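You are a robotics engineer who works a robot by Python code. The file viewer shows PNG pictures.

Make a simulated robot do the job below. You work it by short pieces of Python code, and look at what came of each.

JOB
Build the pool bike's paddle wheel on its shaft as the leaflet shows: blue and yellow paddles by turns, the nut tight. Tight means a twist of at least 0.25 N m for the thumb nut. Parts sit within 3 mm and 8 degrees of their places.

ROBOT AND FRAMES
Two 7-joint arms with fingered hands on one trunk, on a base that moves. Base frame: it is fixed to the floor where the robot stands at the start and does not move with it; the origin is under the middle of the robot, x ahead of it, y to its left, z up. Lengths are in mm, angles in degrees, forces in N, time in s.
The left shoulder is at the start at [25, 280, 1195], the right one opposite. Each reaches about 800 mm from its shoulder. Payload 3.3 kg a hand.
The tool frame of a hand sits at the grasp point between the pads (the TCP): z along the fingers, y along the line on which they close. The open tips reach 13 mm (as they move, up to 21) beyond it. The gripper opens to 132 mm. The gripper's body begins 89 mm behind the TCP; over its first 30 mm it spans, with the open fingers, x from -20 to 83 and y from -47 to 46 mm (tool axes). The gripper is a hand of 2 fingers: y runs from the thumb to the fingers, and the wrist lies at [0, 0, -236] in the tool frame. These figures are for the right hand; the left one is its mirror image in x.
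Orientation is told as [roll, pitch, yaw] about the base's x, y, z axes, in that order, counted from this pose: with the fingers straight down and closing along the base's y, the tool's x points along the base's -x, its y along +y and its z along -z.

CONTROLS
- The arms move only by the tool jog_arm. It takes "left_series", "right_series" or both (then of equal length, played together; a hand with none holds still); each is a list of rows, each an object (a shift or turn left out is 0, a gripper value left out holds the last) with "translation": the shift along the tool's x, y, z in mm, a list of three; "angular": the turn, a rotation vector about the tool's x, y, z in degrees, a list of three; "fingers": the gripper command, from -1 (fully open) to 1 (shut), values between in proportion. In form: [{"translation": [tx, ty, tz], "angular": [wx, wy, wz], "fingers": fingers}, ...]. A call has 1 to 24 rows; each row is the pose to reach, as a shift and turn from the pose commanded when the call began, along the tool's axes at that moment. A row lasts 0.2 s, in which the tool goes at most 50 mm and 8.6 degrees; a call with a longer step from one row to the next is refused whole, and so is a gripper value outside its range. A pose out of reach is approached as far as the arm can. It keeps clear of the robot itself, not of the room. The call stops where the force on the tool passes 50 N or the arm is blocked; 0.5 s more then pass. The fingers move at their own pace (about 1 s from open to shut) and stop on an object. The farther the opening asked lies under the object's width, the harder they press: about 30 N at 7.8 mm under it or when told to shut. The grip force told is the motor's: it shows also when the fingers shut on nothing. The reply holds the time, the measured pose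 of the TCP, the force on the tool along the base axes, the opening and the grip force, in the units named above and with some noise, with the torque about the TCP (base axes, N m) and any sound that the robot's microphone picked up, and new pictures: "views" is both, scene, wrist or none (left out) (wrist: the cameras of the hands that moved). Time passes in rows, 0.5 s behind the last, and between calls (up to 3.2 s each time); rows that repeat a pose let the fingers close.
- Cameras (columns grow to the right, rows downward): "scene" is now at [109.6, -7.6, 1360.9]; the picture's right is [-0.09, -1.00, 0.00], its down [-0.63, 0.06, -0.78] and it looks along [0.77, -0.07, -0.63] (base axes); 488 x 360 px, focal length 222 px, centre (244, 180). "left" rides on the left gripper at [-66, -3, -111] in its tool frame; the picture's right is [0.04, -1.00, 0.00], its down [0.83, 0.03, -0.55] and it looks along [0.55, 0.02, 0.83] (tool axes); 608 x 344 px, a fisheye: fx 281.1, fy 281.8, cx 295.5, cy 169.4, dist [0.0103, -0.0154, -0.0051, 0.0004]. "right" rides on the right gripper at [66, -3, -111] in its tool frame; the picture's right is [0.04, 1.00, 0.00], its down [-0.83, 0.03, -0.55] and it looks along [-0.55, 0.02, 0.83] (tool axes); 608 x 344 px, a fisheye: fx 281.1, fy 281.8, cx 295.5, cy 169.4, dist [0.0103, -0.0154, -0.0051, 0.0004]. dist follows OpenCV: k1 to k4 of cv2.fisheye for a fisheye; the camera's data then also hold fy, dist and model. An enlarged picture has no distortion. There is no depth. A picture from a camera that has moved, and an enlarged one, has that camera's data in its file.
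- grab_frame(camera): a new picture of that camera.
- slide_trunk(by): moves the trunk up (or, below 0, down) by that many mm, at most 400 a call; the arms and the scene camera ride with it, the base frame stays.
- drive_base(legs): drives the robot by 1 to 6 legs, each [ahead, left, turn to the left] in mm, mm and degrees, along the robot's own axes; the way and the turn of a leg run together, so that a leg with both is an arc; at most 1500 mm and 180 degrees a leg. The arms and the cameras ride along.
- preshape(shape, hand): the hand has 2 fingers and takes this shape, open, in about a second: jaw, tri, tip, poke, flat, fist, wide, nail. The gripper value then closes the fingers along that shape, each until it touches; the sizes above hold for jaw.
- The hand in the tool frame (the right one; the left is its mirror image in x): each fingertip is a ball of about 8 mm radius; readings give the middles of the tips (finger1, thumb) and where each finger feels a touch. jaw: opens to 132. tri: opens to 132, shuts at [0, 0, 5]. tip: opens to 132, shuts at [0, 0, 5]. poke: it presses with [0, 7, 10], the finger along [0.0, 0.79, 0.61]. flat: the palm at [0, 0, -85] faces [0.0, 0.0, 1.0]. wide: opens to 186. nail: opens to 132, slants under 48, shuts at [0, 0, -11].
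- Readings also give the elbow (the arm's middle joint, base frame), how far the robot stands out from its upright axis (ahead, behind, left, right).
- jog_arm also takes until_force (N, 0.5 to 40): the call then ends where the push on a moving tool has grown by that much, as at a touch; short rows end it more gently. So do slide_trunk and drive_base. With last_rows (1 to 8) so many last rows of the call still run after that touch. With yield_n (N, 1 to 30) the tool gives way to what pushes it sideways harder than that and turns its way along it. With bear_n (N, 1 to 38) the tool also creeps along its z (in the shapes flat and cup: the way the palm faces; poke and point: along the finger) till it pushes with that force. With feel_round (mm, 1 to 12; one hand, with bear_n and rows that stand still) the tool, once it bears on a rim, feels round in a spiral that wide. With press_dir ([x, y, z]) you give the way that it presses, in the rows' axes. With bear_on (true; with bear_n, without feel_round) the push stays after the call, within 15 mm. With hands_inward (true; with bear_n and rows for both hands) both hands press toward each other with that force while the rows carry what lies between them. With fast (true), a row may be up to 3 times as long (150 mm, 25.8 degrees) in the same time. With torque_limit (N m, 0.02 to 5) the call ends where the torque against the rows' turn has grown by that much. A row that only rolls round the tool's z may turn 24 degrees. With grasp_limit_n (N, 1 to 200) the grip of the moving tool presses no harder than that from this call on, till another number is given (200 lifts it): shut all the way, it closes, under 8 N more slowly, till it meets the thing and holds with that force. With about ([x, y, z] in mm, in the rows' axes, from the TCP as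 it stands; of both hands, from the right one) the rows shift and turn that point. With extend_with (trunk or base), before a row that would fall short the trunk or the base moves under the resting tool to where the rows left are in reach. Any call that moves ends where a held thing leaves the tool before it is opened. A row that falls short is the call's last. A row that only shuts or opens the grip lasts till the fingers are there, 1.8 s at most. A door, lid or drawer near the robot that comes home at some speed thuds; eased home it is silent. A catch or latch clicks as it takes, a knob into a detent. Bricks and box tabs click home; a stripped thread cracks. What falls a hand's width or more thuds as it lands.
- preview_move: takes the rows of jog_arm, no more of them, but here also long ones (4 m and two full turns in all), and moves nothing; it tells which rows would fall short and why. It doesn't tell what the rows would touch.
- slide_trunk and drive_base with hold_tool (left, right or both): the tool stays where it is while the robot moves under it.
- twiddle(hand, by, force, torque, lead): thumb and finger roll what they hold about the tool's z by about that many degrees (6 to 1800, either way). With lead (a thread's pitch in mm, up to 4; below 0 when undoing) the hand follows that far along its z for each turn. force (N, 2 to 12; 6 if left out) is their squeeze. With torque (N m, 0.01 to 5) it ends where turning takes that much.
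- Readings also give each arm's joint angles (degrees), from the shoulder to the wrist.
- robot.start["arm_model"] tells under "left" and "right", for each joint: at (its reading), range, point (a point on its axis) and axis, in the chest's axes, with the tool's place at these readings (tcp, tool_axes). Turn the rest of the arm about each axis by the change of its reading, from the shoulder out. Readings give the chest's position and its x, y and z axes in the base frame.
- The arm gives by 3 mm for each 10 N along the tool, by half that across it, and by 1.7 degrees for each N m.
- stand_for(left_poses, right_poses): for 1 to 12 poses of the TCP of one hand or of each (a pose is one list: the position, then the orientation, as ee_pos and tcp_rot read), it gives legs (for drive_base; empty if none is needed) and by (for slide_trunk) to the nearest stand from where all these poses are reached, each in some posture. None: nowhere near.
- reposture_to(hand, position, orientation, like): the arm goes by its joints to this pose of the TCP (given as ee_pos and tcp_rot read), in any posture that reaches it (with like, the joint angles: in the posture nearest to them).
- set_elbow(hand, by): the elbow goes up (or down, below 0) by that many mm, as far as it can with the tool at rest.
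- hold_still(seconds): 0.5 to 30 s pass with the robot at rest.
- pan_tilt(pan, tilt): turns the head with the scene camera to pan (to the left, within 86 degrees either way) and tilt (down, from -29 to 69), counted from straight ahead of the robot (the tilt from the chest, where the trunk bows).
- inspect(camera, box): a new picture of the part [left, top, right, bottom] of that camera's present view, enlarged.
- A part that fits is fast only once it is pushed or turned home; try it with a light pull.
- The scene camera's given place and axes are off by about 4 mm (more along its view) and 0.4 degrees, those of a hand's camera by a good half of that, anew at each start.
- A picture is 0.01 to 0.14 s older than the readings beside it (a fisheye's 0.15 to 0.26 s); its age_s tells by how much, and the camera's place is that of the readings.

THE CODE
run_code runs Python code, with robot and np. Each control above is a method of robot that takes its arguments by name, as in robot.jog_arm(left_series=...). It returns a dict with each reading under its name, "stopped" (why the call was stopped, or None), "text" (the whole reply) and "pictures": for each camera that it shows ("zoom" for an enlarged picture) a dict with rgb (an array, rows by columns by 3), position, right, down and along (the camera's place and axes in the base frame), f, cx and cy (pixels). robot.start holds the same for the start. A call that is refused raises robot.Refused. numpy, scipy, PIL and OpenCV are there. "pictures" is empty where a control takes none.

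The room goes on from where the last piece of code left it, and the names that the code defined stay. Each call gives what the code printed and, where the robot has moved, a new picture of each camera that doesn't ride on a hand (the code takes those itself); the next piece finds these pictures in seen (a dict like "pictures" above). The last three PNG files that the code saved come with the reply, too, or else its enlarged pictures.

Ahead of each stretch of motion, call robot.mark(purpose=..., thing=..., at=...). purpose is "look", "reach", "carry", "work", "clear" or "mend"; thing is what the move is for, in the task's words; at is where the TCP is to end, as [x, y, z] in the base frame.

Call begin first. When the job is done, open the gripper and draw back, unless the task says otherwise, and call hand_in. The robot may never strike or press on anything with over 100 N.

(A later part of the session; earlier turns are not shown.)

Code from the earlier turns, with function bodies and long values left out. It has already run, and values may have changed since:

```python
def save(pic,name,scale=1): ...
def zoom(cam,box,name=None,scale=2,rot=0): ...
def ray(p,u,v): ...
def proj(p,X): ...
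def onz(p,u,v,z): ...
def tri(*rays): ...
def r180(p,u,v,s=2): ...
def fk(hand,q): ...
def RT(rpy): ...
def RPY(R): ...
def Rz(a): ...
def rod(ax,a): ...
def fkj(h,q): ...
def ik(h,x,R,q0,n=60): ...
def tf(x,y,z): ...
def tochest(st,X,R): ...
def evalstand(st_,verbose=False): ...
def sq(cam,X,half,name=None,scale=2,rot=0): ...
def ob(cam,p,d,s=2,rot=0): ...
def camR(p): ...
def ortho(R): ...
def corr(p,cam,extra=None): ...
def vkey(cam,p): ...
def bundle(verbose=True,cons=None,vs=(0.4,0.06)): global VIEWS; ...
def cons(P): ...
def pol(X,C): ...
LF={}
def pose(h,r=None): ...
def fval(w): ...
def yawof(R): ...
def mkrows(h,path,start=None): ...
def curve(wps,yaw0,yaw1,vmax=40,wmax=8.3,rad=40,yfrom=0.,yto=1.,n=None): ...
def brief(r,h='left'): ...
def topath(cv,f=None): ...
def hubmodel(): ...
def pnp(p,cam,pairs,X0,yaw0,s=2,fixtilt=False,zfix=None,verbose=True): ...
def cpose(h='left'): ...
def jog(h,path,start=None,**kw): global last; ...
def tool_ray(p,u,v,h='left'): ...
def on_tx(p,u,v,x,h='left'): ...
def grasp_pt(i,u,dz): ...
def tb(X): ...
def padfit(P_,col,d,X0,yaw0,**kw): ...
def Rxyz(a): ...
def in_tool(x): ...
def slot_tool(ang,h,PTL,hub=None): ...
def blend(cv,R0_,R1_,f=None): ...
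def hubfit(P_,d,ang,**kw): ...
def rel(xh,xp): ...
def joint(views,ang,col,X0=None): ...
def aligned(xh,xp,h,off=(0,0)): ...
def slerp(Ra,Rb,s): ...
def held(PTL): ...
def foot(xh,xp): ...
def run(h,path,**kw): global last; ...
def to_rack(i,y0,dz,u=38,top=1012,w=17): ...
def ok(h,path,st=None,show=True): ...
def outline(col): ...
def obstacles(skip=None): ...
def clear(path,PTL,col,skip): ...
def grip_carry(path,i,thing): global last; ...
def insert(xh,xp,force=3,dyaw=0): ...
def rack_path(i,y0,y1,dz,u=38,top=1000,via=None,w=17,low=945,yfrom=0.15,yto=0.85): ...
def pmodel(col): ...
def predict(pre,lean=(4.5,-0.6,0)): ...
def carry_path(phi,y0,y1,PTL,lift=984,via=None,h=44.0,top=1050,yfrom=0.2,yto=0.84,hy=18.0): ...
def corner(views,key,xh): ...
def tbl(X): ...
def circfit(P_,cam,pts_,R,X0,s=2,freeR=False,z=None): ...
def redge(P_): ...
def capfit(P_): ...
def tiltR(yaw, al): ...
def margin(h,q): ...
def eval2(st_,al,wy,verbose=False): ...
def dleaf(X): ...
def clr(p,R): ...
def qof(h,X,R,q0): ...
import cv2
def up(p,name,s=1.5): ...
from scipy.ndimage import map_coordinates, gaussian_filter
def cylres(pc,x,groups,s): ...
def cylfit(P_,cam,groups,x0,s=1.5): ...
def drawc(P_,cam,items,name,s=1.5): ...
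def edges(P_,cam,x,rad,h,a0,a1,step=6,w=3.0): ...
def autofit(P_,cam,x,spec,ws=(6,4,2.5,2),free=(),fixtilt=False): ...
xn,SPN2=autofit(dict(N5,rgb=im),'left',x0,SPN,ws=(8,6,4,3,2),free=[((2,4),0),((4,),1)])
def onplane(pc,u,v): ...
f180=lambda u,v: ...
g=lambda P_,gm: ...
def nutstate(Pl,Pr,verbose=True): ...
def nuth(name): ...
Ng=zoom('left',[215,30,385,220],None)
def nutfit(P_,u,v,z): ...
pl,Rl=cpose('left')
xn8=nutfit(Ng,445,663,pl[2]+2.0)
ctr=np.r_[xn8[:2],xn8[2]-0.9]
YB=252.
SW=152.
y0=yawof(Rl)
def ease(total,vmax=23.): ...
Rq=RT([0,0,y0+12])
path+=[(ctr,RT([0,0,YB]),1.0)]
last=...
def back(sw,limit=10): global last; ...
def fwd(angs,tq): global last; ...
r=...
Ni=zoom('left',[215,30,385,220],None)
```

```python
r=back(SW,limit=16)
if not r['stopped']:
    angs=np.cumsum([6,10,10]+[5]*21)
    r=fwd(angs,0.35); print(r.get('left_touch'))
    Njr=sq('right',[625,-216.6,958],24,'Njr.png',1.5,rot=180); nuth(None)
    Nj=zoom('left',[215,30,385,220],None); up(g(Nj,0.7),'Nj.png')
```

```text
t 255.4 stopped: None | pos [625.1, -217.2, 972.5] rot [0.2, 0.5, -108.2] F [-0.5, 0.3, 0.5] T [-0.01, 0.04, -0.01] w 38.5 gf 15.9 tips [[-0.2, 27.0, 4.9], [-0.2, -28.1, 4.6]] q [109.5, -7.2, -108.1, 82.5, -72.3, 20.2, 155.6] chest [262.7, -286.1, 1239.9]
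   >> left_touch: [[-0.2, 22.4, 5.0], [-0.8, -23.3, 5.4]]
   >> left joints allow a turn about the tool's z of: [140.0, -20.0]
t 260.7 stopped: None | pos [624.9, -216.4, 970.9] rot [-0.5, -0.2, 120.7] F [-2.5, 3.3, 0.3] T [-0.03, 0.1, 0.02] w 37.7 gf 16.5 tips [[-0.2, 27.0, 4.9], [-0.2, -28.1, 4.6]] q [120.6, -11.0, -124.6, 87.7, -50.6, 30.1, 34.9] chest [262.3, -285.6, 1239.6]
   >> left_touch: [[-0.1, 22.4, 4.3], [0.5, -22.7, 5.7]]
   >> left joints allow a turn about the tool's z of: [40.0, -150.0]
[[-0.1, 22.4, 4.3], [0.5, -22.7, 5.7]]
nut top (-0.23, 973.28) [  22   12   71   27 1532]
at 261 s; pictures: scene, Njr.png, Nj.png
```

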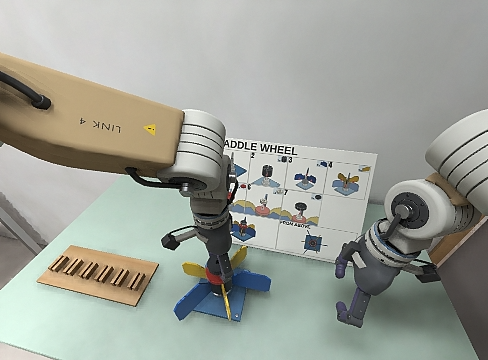

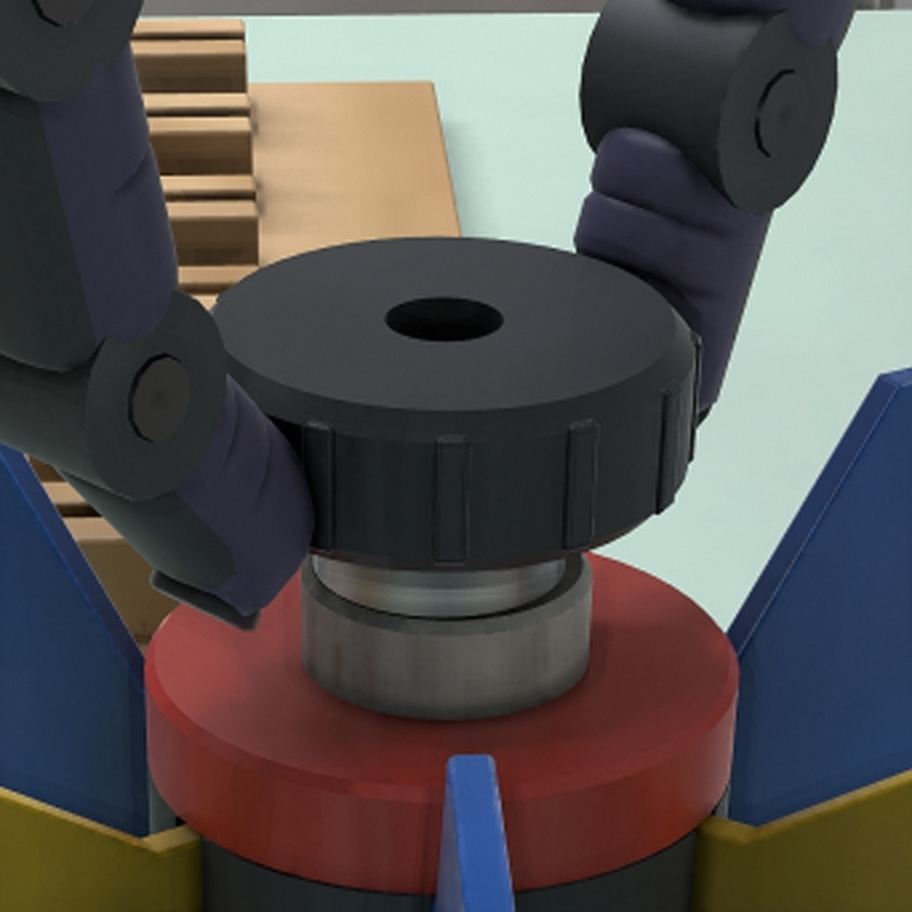

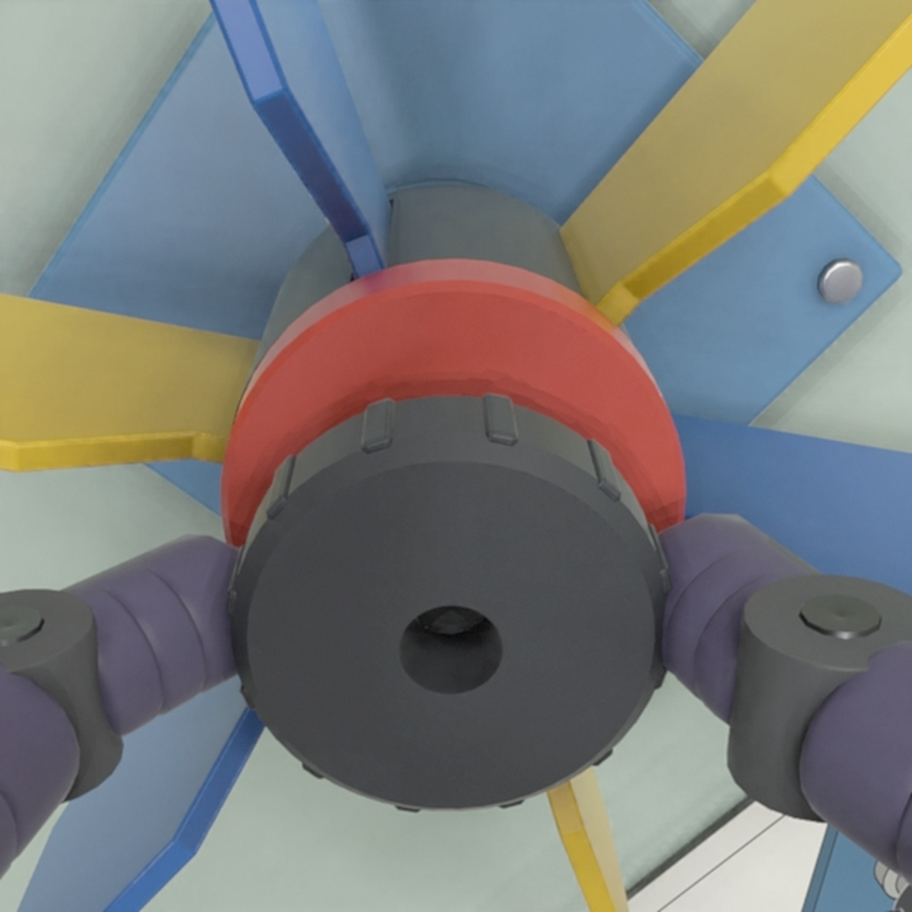

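```python
r=fwd(np.cumsum([4]+[5]*6),0.35); print(r.get('left_touch'))
Nkr=sq('right',[625,-216.6,958],24,'Nkr.png',1.5,rot=180); _=nuth(None)
Nk=zoom('left',[215,30,385,220],None); up(g(Nk,0.7),'Nk.png')
```

```text
t 262.4 stopped: None | pos [625.4, -216.1, 970.9] rot [-0.1, -0.5, 86.8] F [-1.4, 3.5, 0.4] T [-0.04, 0.05, 0.07] w 37.4 gf 15.5 tips [[-0.4, 26.7, 6.1], [-0.2, -28.1, 4.6]] q [120.9, -11.4, -125.3, 87.4, -49.9, 30.9, 1.2] chest [262.4, -285.8, 1239.2]
   >> left_touch: [[-0.7, 22.1, 6.6], [0.1, -22.0, 5.0]]
   >> left joints allow a turn about the tool's z of: [40.0, -180.0]
[[-0.7, 22.1, 6.6], [0.1, -22.0, 5.0]]
nut top (-0.19, 973.07) [  21   10   72   28 1530]
at 262 s; pictures: scene, Nkr.png, Nk.png
```

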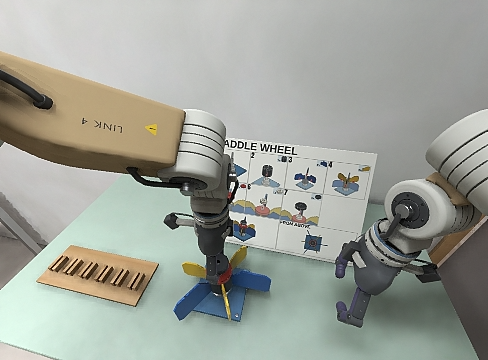

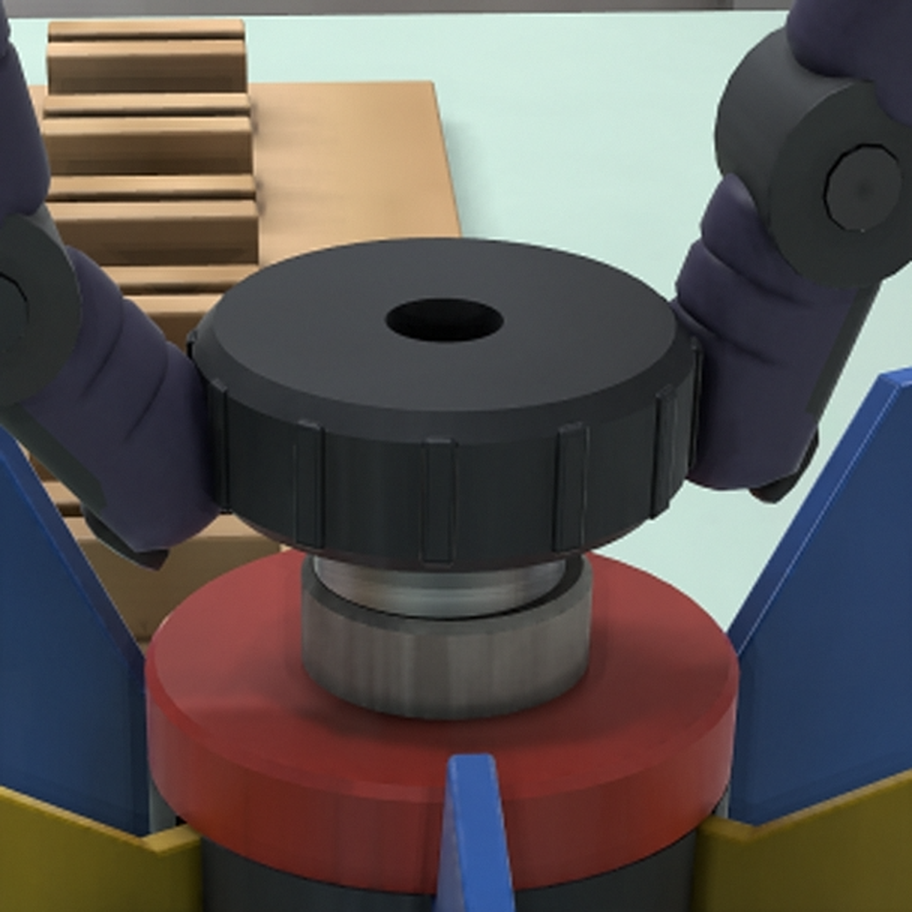

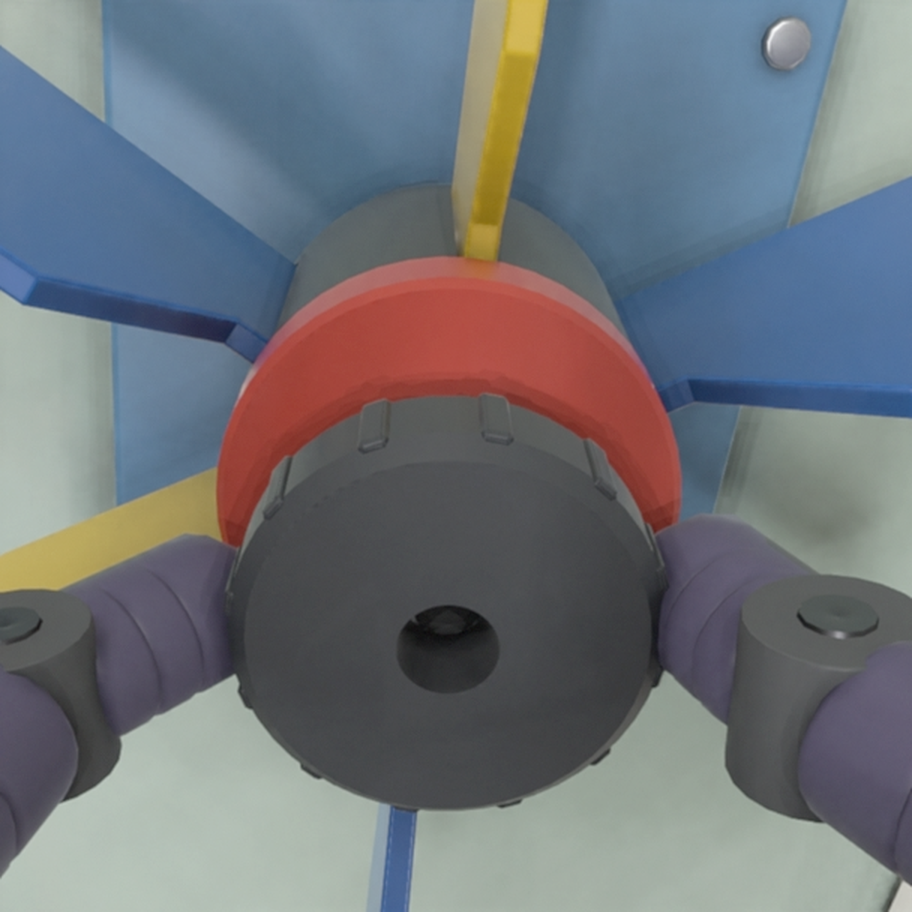

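```python
r=back(125,limit=16)
if not r['stopped']:
    r=fwd(np.cumsum([4]+[5]*23),0.35); print(r.get('left_touch'))
    Nlr=sq('right',[625,-216.6,958],24,'Nlr.png',1.5,rot=180); _=nuth(None)
    Nl=zoom('left',[215,30,385,220],None); up(g(Nl,0.7),'Nl.png')
```

```text
t 266.4 stopped: None | pos [625.8, -216.7, 972.7] rot [0.0, 0.1, -148.3] F [0.0, 0.2, -0.5] T [0.06, 0.0, -0.06] w 38.4 gf 16.4 tips [[0.5, 27.0, 5.0], [-0.2, -28.1, 4.6]] q [110.8, -7.2, -109.8, 83.1, -70.1, 21.8, 116.2] chest [263.7, -286.7, 1240.1]
   >> left_touch: [[0.1, 22.2, 5.2], [-0.1, -23.1, 4.9]]
   >> left joints allow a turn about the tool's z of: [130.0, -60.0]
t 270.6 stopped: stopped in row 13 (left hand): the torque grew by the amount asked; the commanded pose is now the measured one | pos [626.1, -216.9, 972.4] rot [-0.4, -0.4, 155.0] F [-1.9, -0.5, -0.3] T [0.04, -0.01, 0.19] w 38.4 gf 16.0 tips [[0.5, 27.0, 5.0], [-0.2, -28.1, 4.6]] q [116.6, -9.6, -119.0, 85.1, -58.9, 27.8, 64.6] chest [263.4, -286.9, 1240.6]
   >> left_touch: [[-0.3, 21.1, 4.9], [-0.1, -23.4, 4.9]]
   >> left joints allow a turn about the tool's z of: [80.0, -120.0]
   >> stopped in row 13 (left hand): the torque grew by the amount asked; the commanded pose is now the measured one
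[[-0.3, 21.1, 4.9], [-0.1, -23.4, 4.9]]
nut top (3.57, 972.85) [ 22  11  17  22 286]
at 271 s; pictures: scene, Nlr.png, Nl.png
```

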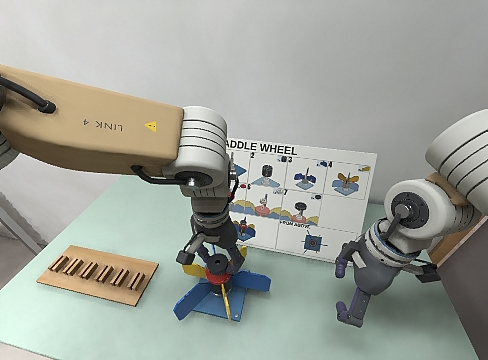

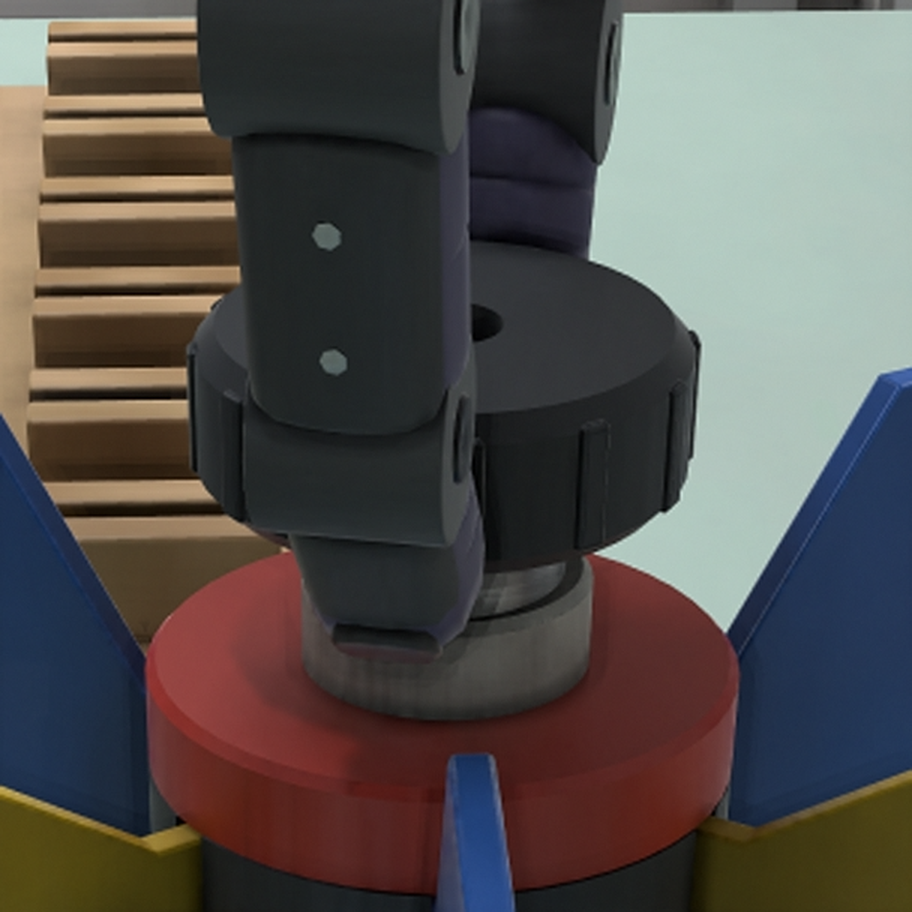

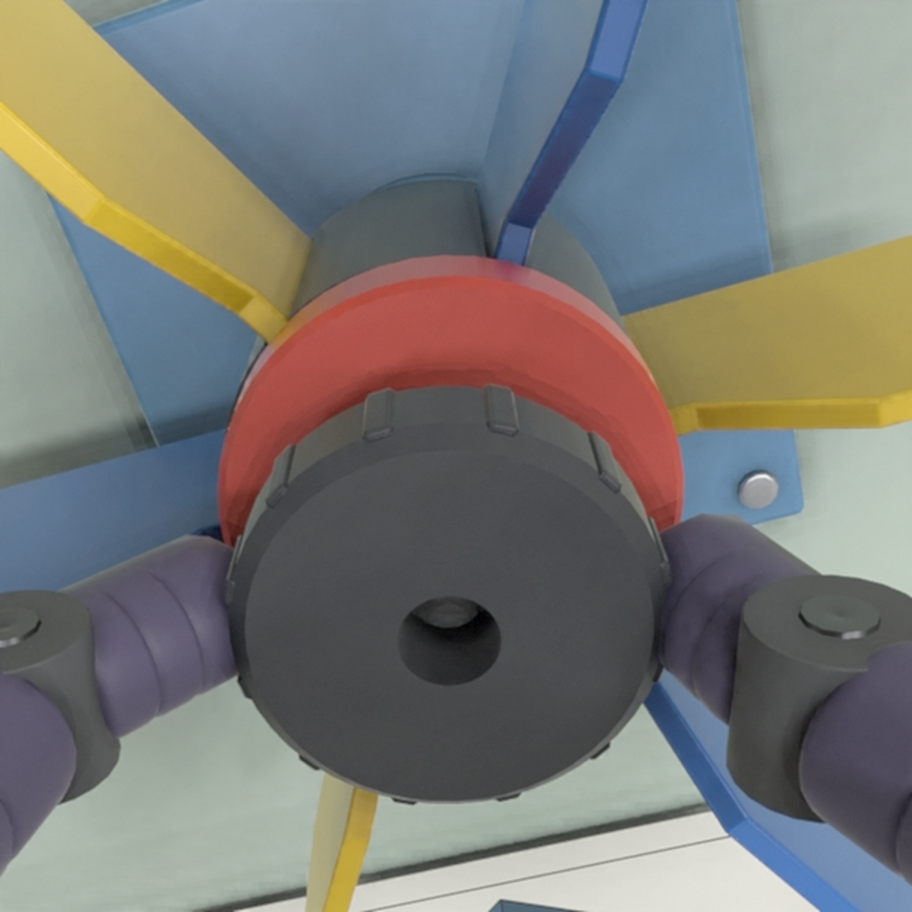

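```python
r=fwd([1,2,3,4,5,5],0.26); print(r.get('left_touch')); print([ln for ln in r['text'].split('\n') if 'orque' in ln or 'sound' in ln])
Nmr=sq('right',[625,-216.6,958],24,'Nmr.png',1.5,rot=180)
Nm=zoom('left',[215,30,385,220],None); up(g(Nm,0.7),'Nm.png')
```

```text
t 273.0 stopped: None | pos [625.9, -216.8, 972.3] rot [-0.3, -0.2, 150.4] F [-1.3, -0.7, 0.3] T [0.02, -0.01, 0.46] w 38.4 gf 16.3 tips [[0.5, 27.0, 5.0], [-0.2, -28.1, 4.6]] q [117.0, -9.6, -119.5, 85.6, -58.0, 28.0, 60.5] chest [263.4, -286.9, 1240.6]
   >> left_touch: [[-0.4, 21.2, 5.0], [0.2, -22.8, 5.1]]
   >> left joints allow a turn about the tool's z of: [70.0, -120.0]
[[-0.4, 21.2, 5.0], [0.2, -22.8, 5.1]]
['left_torque: [0.02, -0.01, 0.46]', 'right_torque: [-0.01, -0.01, 0.01]']
at 273 s; pictures: scene, Nmr.png, Nm.png
```

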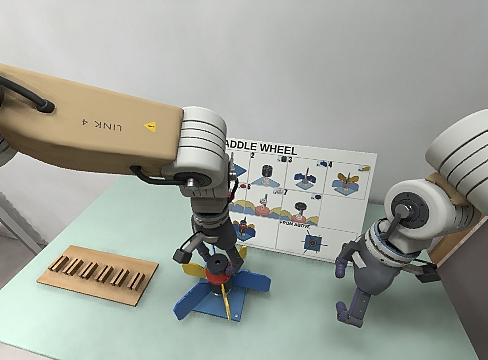

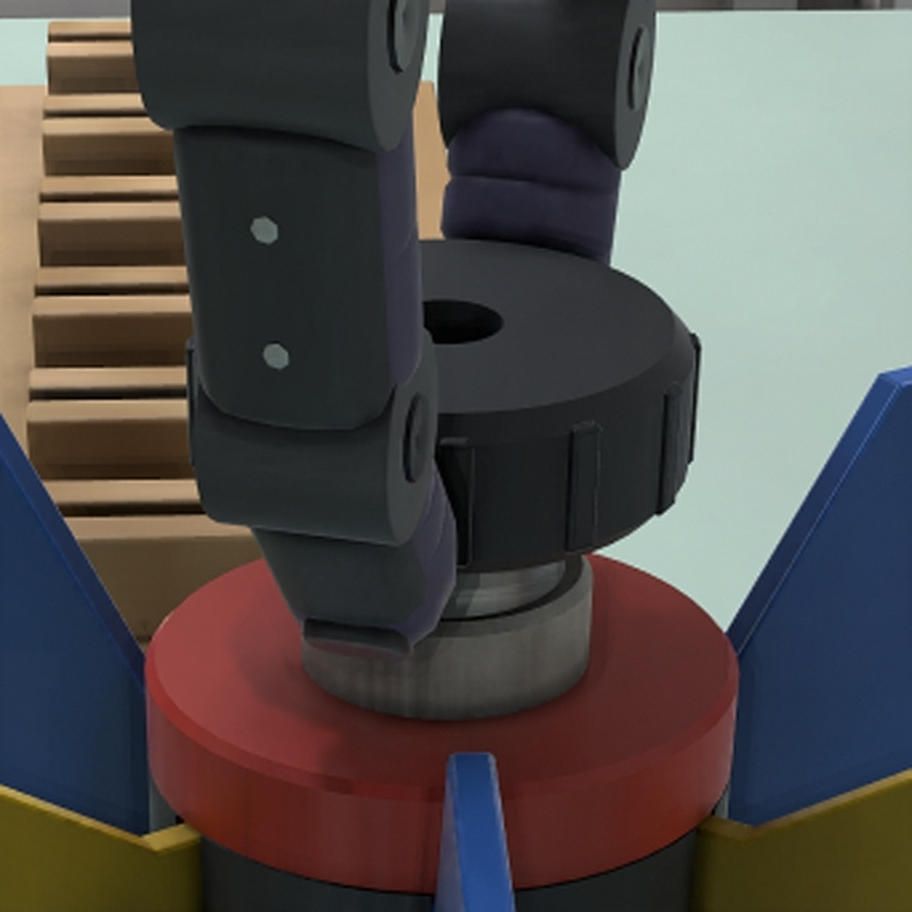

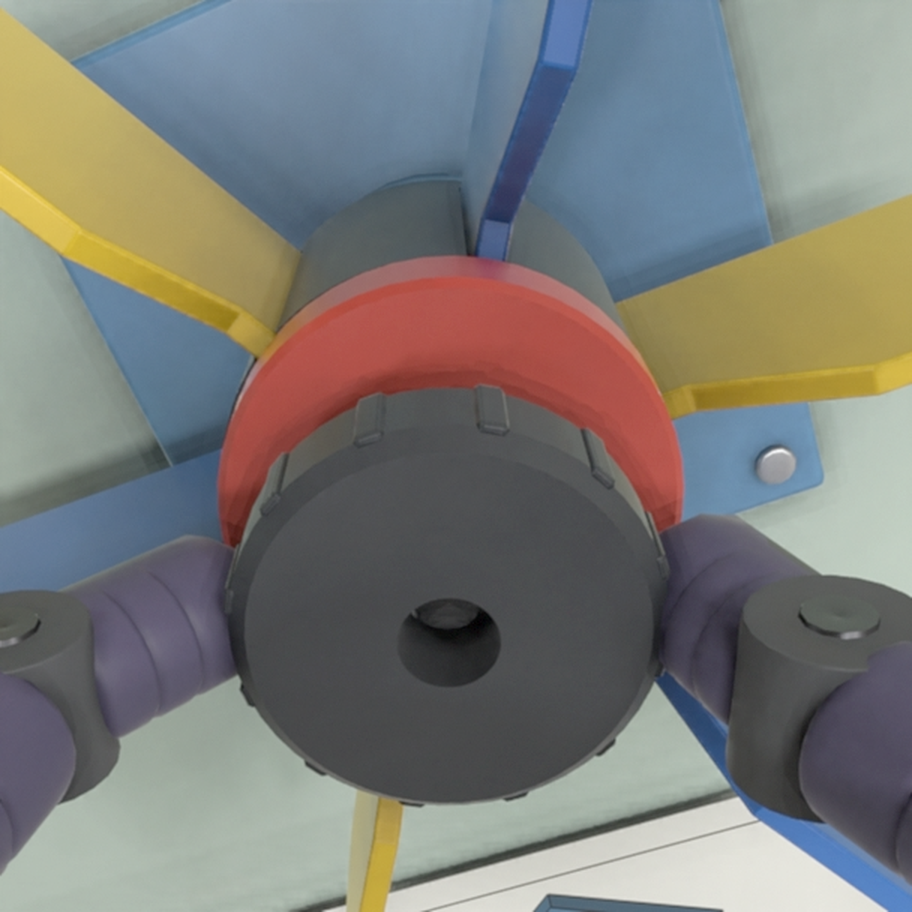

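```python
pl,Rl=cpose('left'); pr,Rr_=cpose('right')
endL=np.array([590.,10.,1060.])
pre=[(pl,Rl,fval(52)),(pl+[0,0,2],Rl,fval(58))]
cv=curve([pre[-1][0],pl+[0,0,72],endL],yawof(Rl),140.,vmax=42,rad=[35],yfrom=0.3)
pathL=pre+[(p,RT([0,0,y]),fval(60) if p[2]<pl[2]+40 else -1.0) for p,y in cv]
n_=len(pathL); endR=tf(-10,-275,1030)
pathR=[(pr+(endR-pr)*(lambda t:3*t*t-2*t**3)((k+1)/n_),Rr_,-1.0) for k in range(n_)]
print([tuple(int(v) for v in p.round()) for p,R,f in pathL])
if ok('left',pathL,(pl,Rl)) and ok('right',pathR,(pr,Rr_)):
    robot.mark(purpose='clear',thing='thumb nut',at=[float(x) for x in endL])
    r=robot.jog_arm(left_series=mkrows('left',pathL,(pl,Rl)),right_series=mkrows('right',pathR,(pr,Rr_))); last=r
    brief(r,'left'); brief(r,'right')
    F1=sq('right',[625,-216.6,925],70,'F1.png',1.5,rot=180)
    F2=sq('scene',[625,-216.6,925],62,'F2.png',2)
    F3=sq('scene',(LF['TL'][0]+LF['BR'][0])/2,90,'F3.png',2.5)
```

```text
[(624, -217, 973), (624, -217, 975), (624, -217, 995), (624, -215, 1024), (620, -191, 1046), (615, -152, 1050), (609, -112, 1052), (603, -73, 1055), (597, -38, 1057), (593, -10, 1059), (590, 10, 1060)]
every row is in reach
every row is in reach
t 276.2 stopped: None | pos [594.8, 10.6, 1059.0] rot [-0.4, 0.0, 139.5] F [1.2, 0.6, -0.7] T [-0.01, -0.03, 0.01] w 131.0 gf 0.1 tips [[0.0, 74.0, 5.2], [0.3, -75.4, 3.9]] q [135.2, 30.7, -125.6, 112.2, -66.5, 30.1, 29.3] chest [261.5, -285.6, 1241.1]
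   >> left joints allow a turn about the tool's z of: [200.0, -140.0]
   >> right joints allow a turn about the tool's z of: [140.0, -200.0]
t 276.2 stopped: None | pos [561.4, -483.3, 1030.2] rot [0.2, -10.1, 74.0] F [-0.2, -0.7, -0.7] T [-0.04, 0.01, -0.01] w 130.9 gf 0.0 tips [[-0.4, 73.8, 5.3], [0.4, -75.2, 4.6]] q [123.8, 47.4, -104.2, 140.7, -69.9, 17.4, 28.0] chest [261.5, -285.6, 1241.1]
   >> left joints allow a turn about the tool's z of: [200.0, -140.0]
   >> right joints allow a turn about the tool's z of: [140.0, -200.0]
at 276 s; pictures: scene, F1.png, F2.png, F3.png
```

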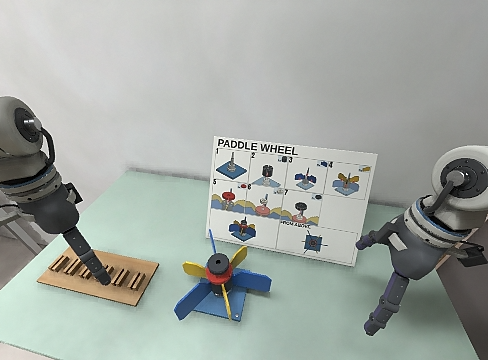

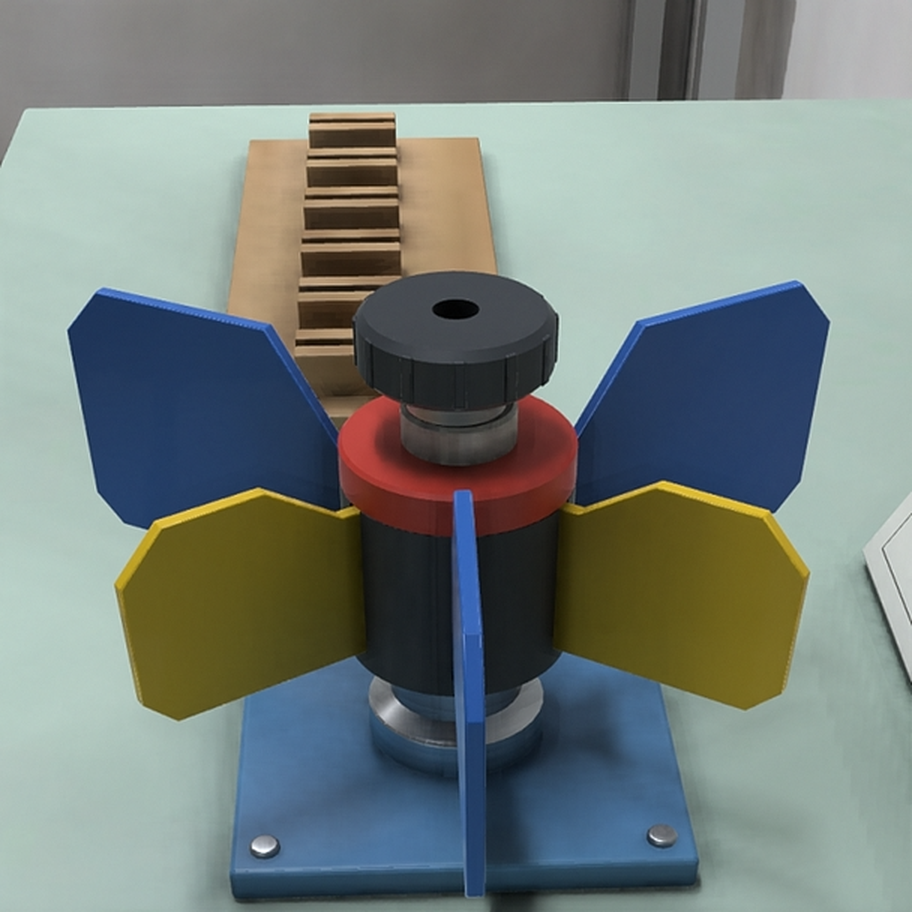

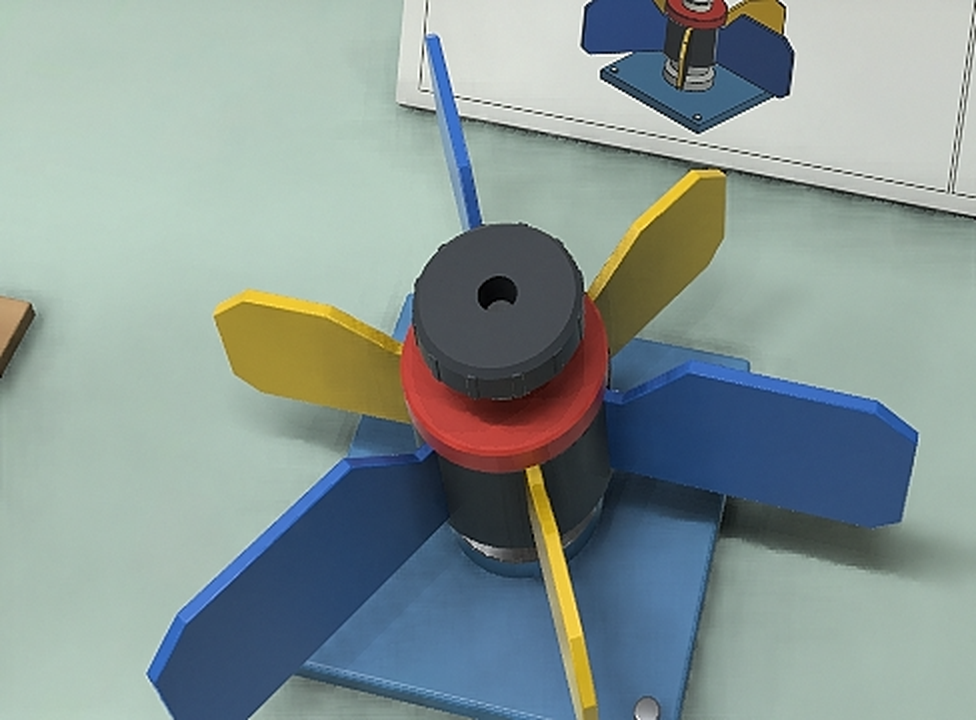

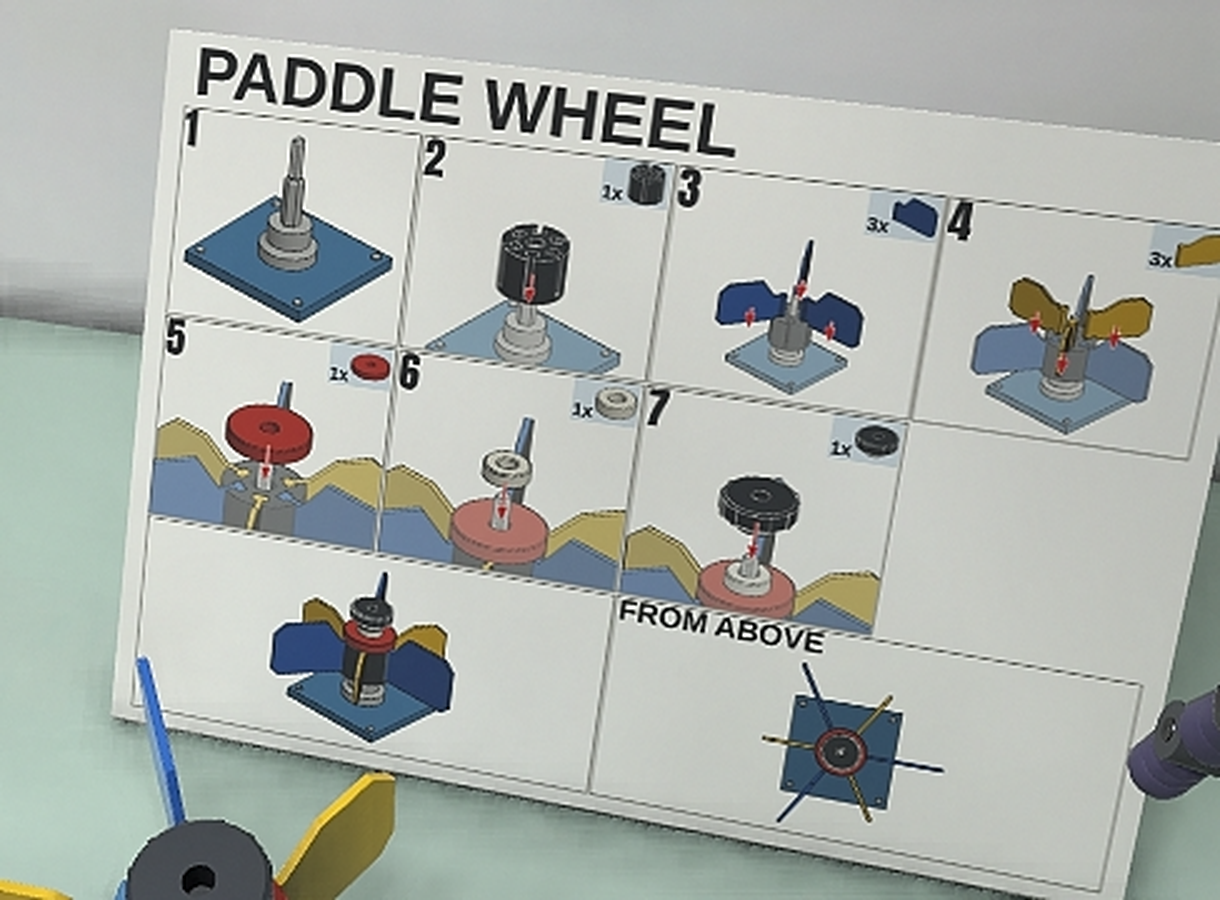

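Request:
hand_in()

```text
Handed in.
```

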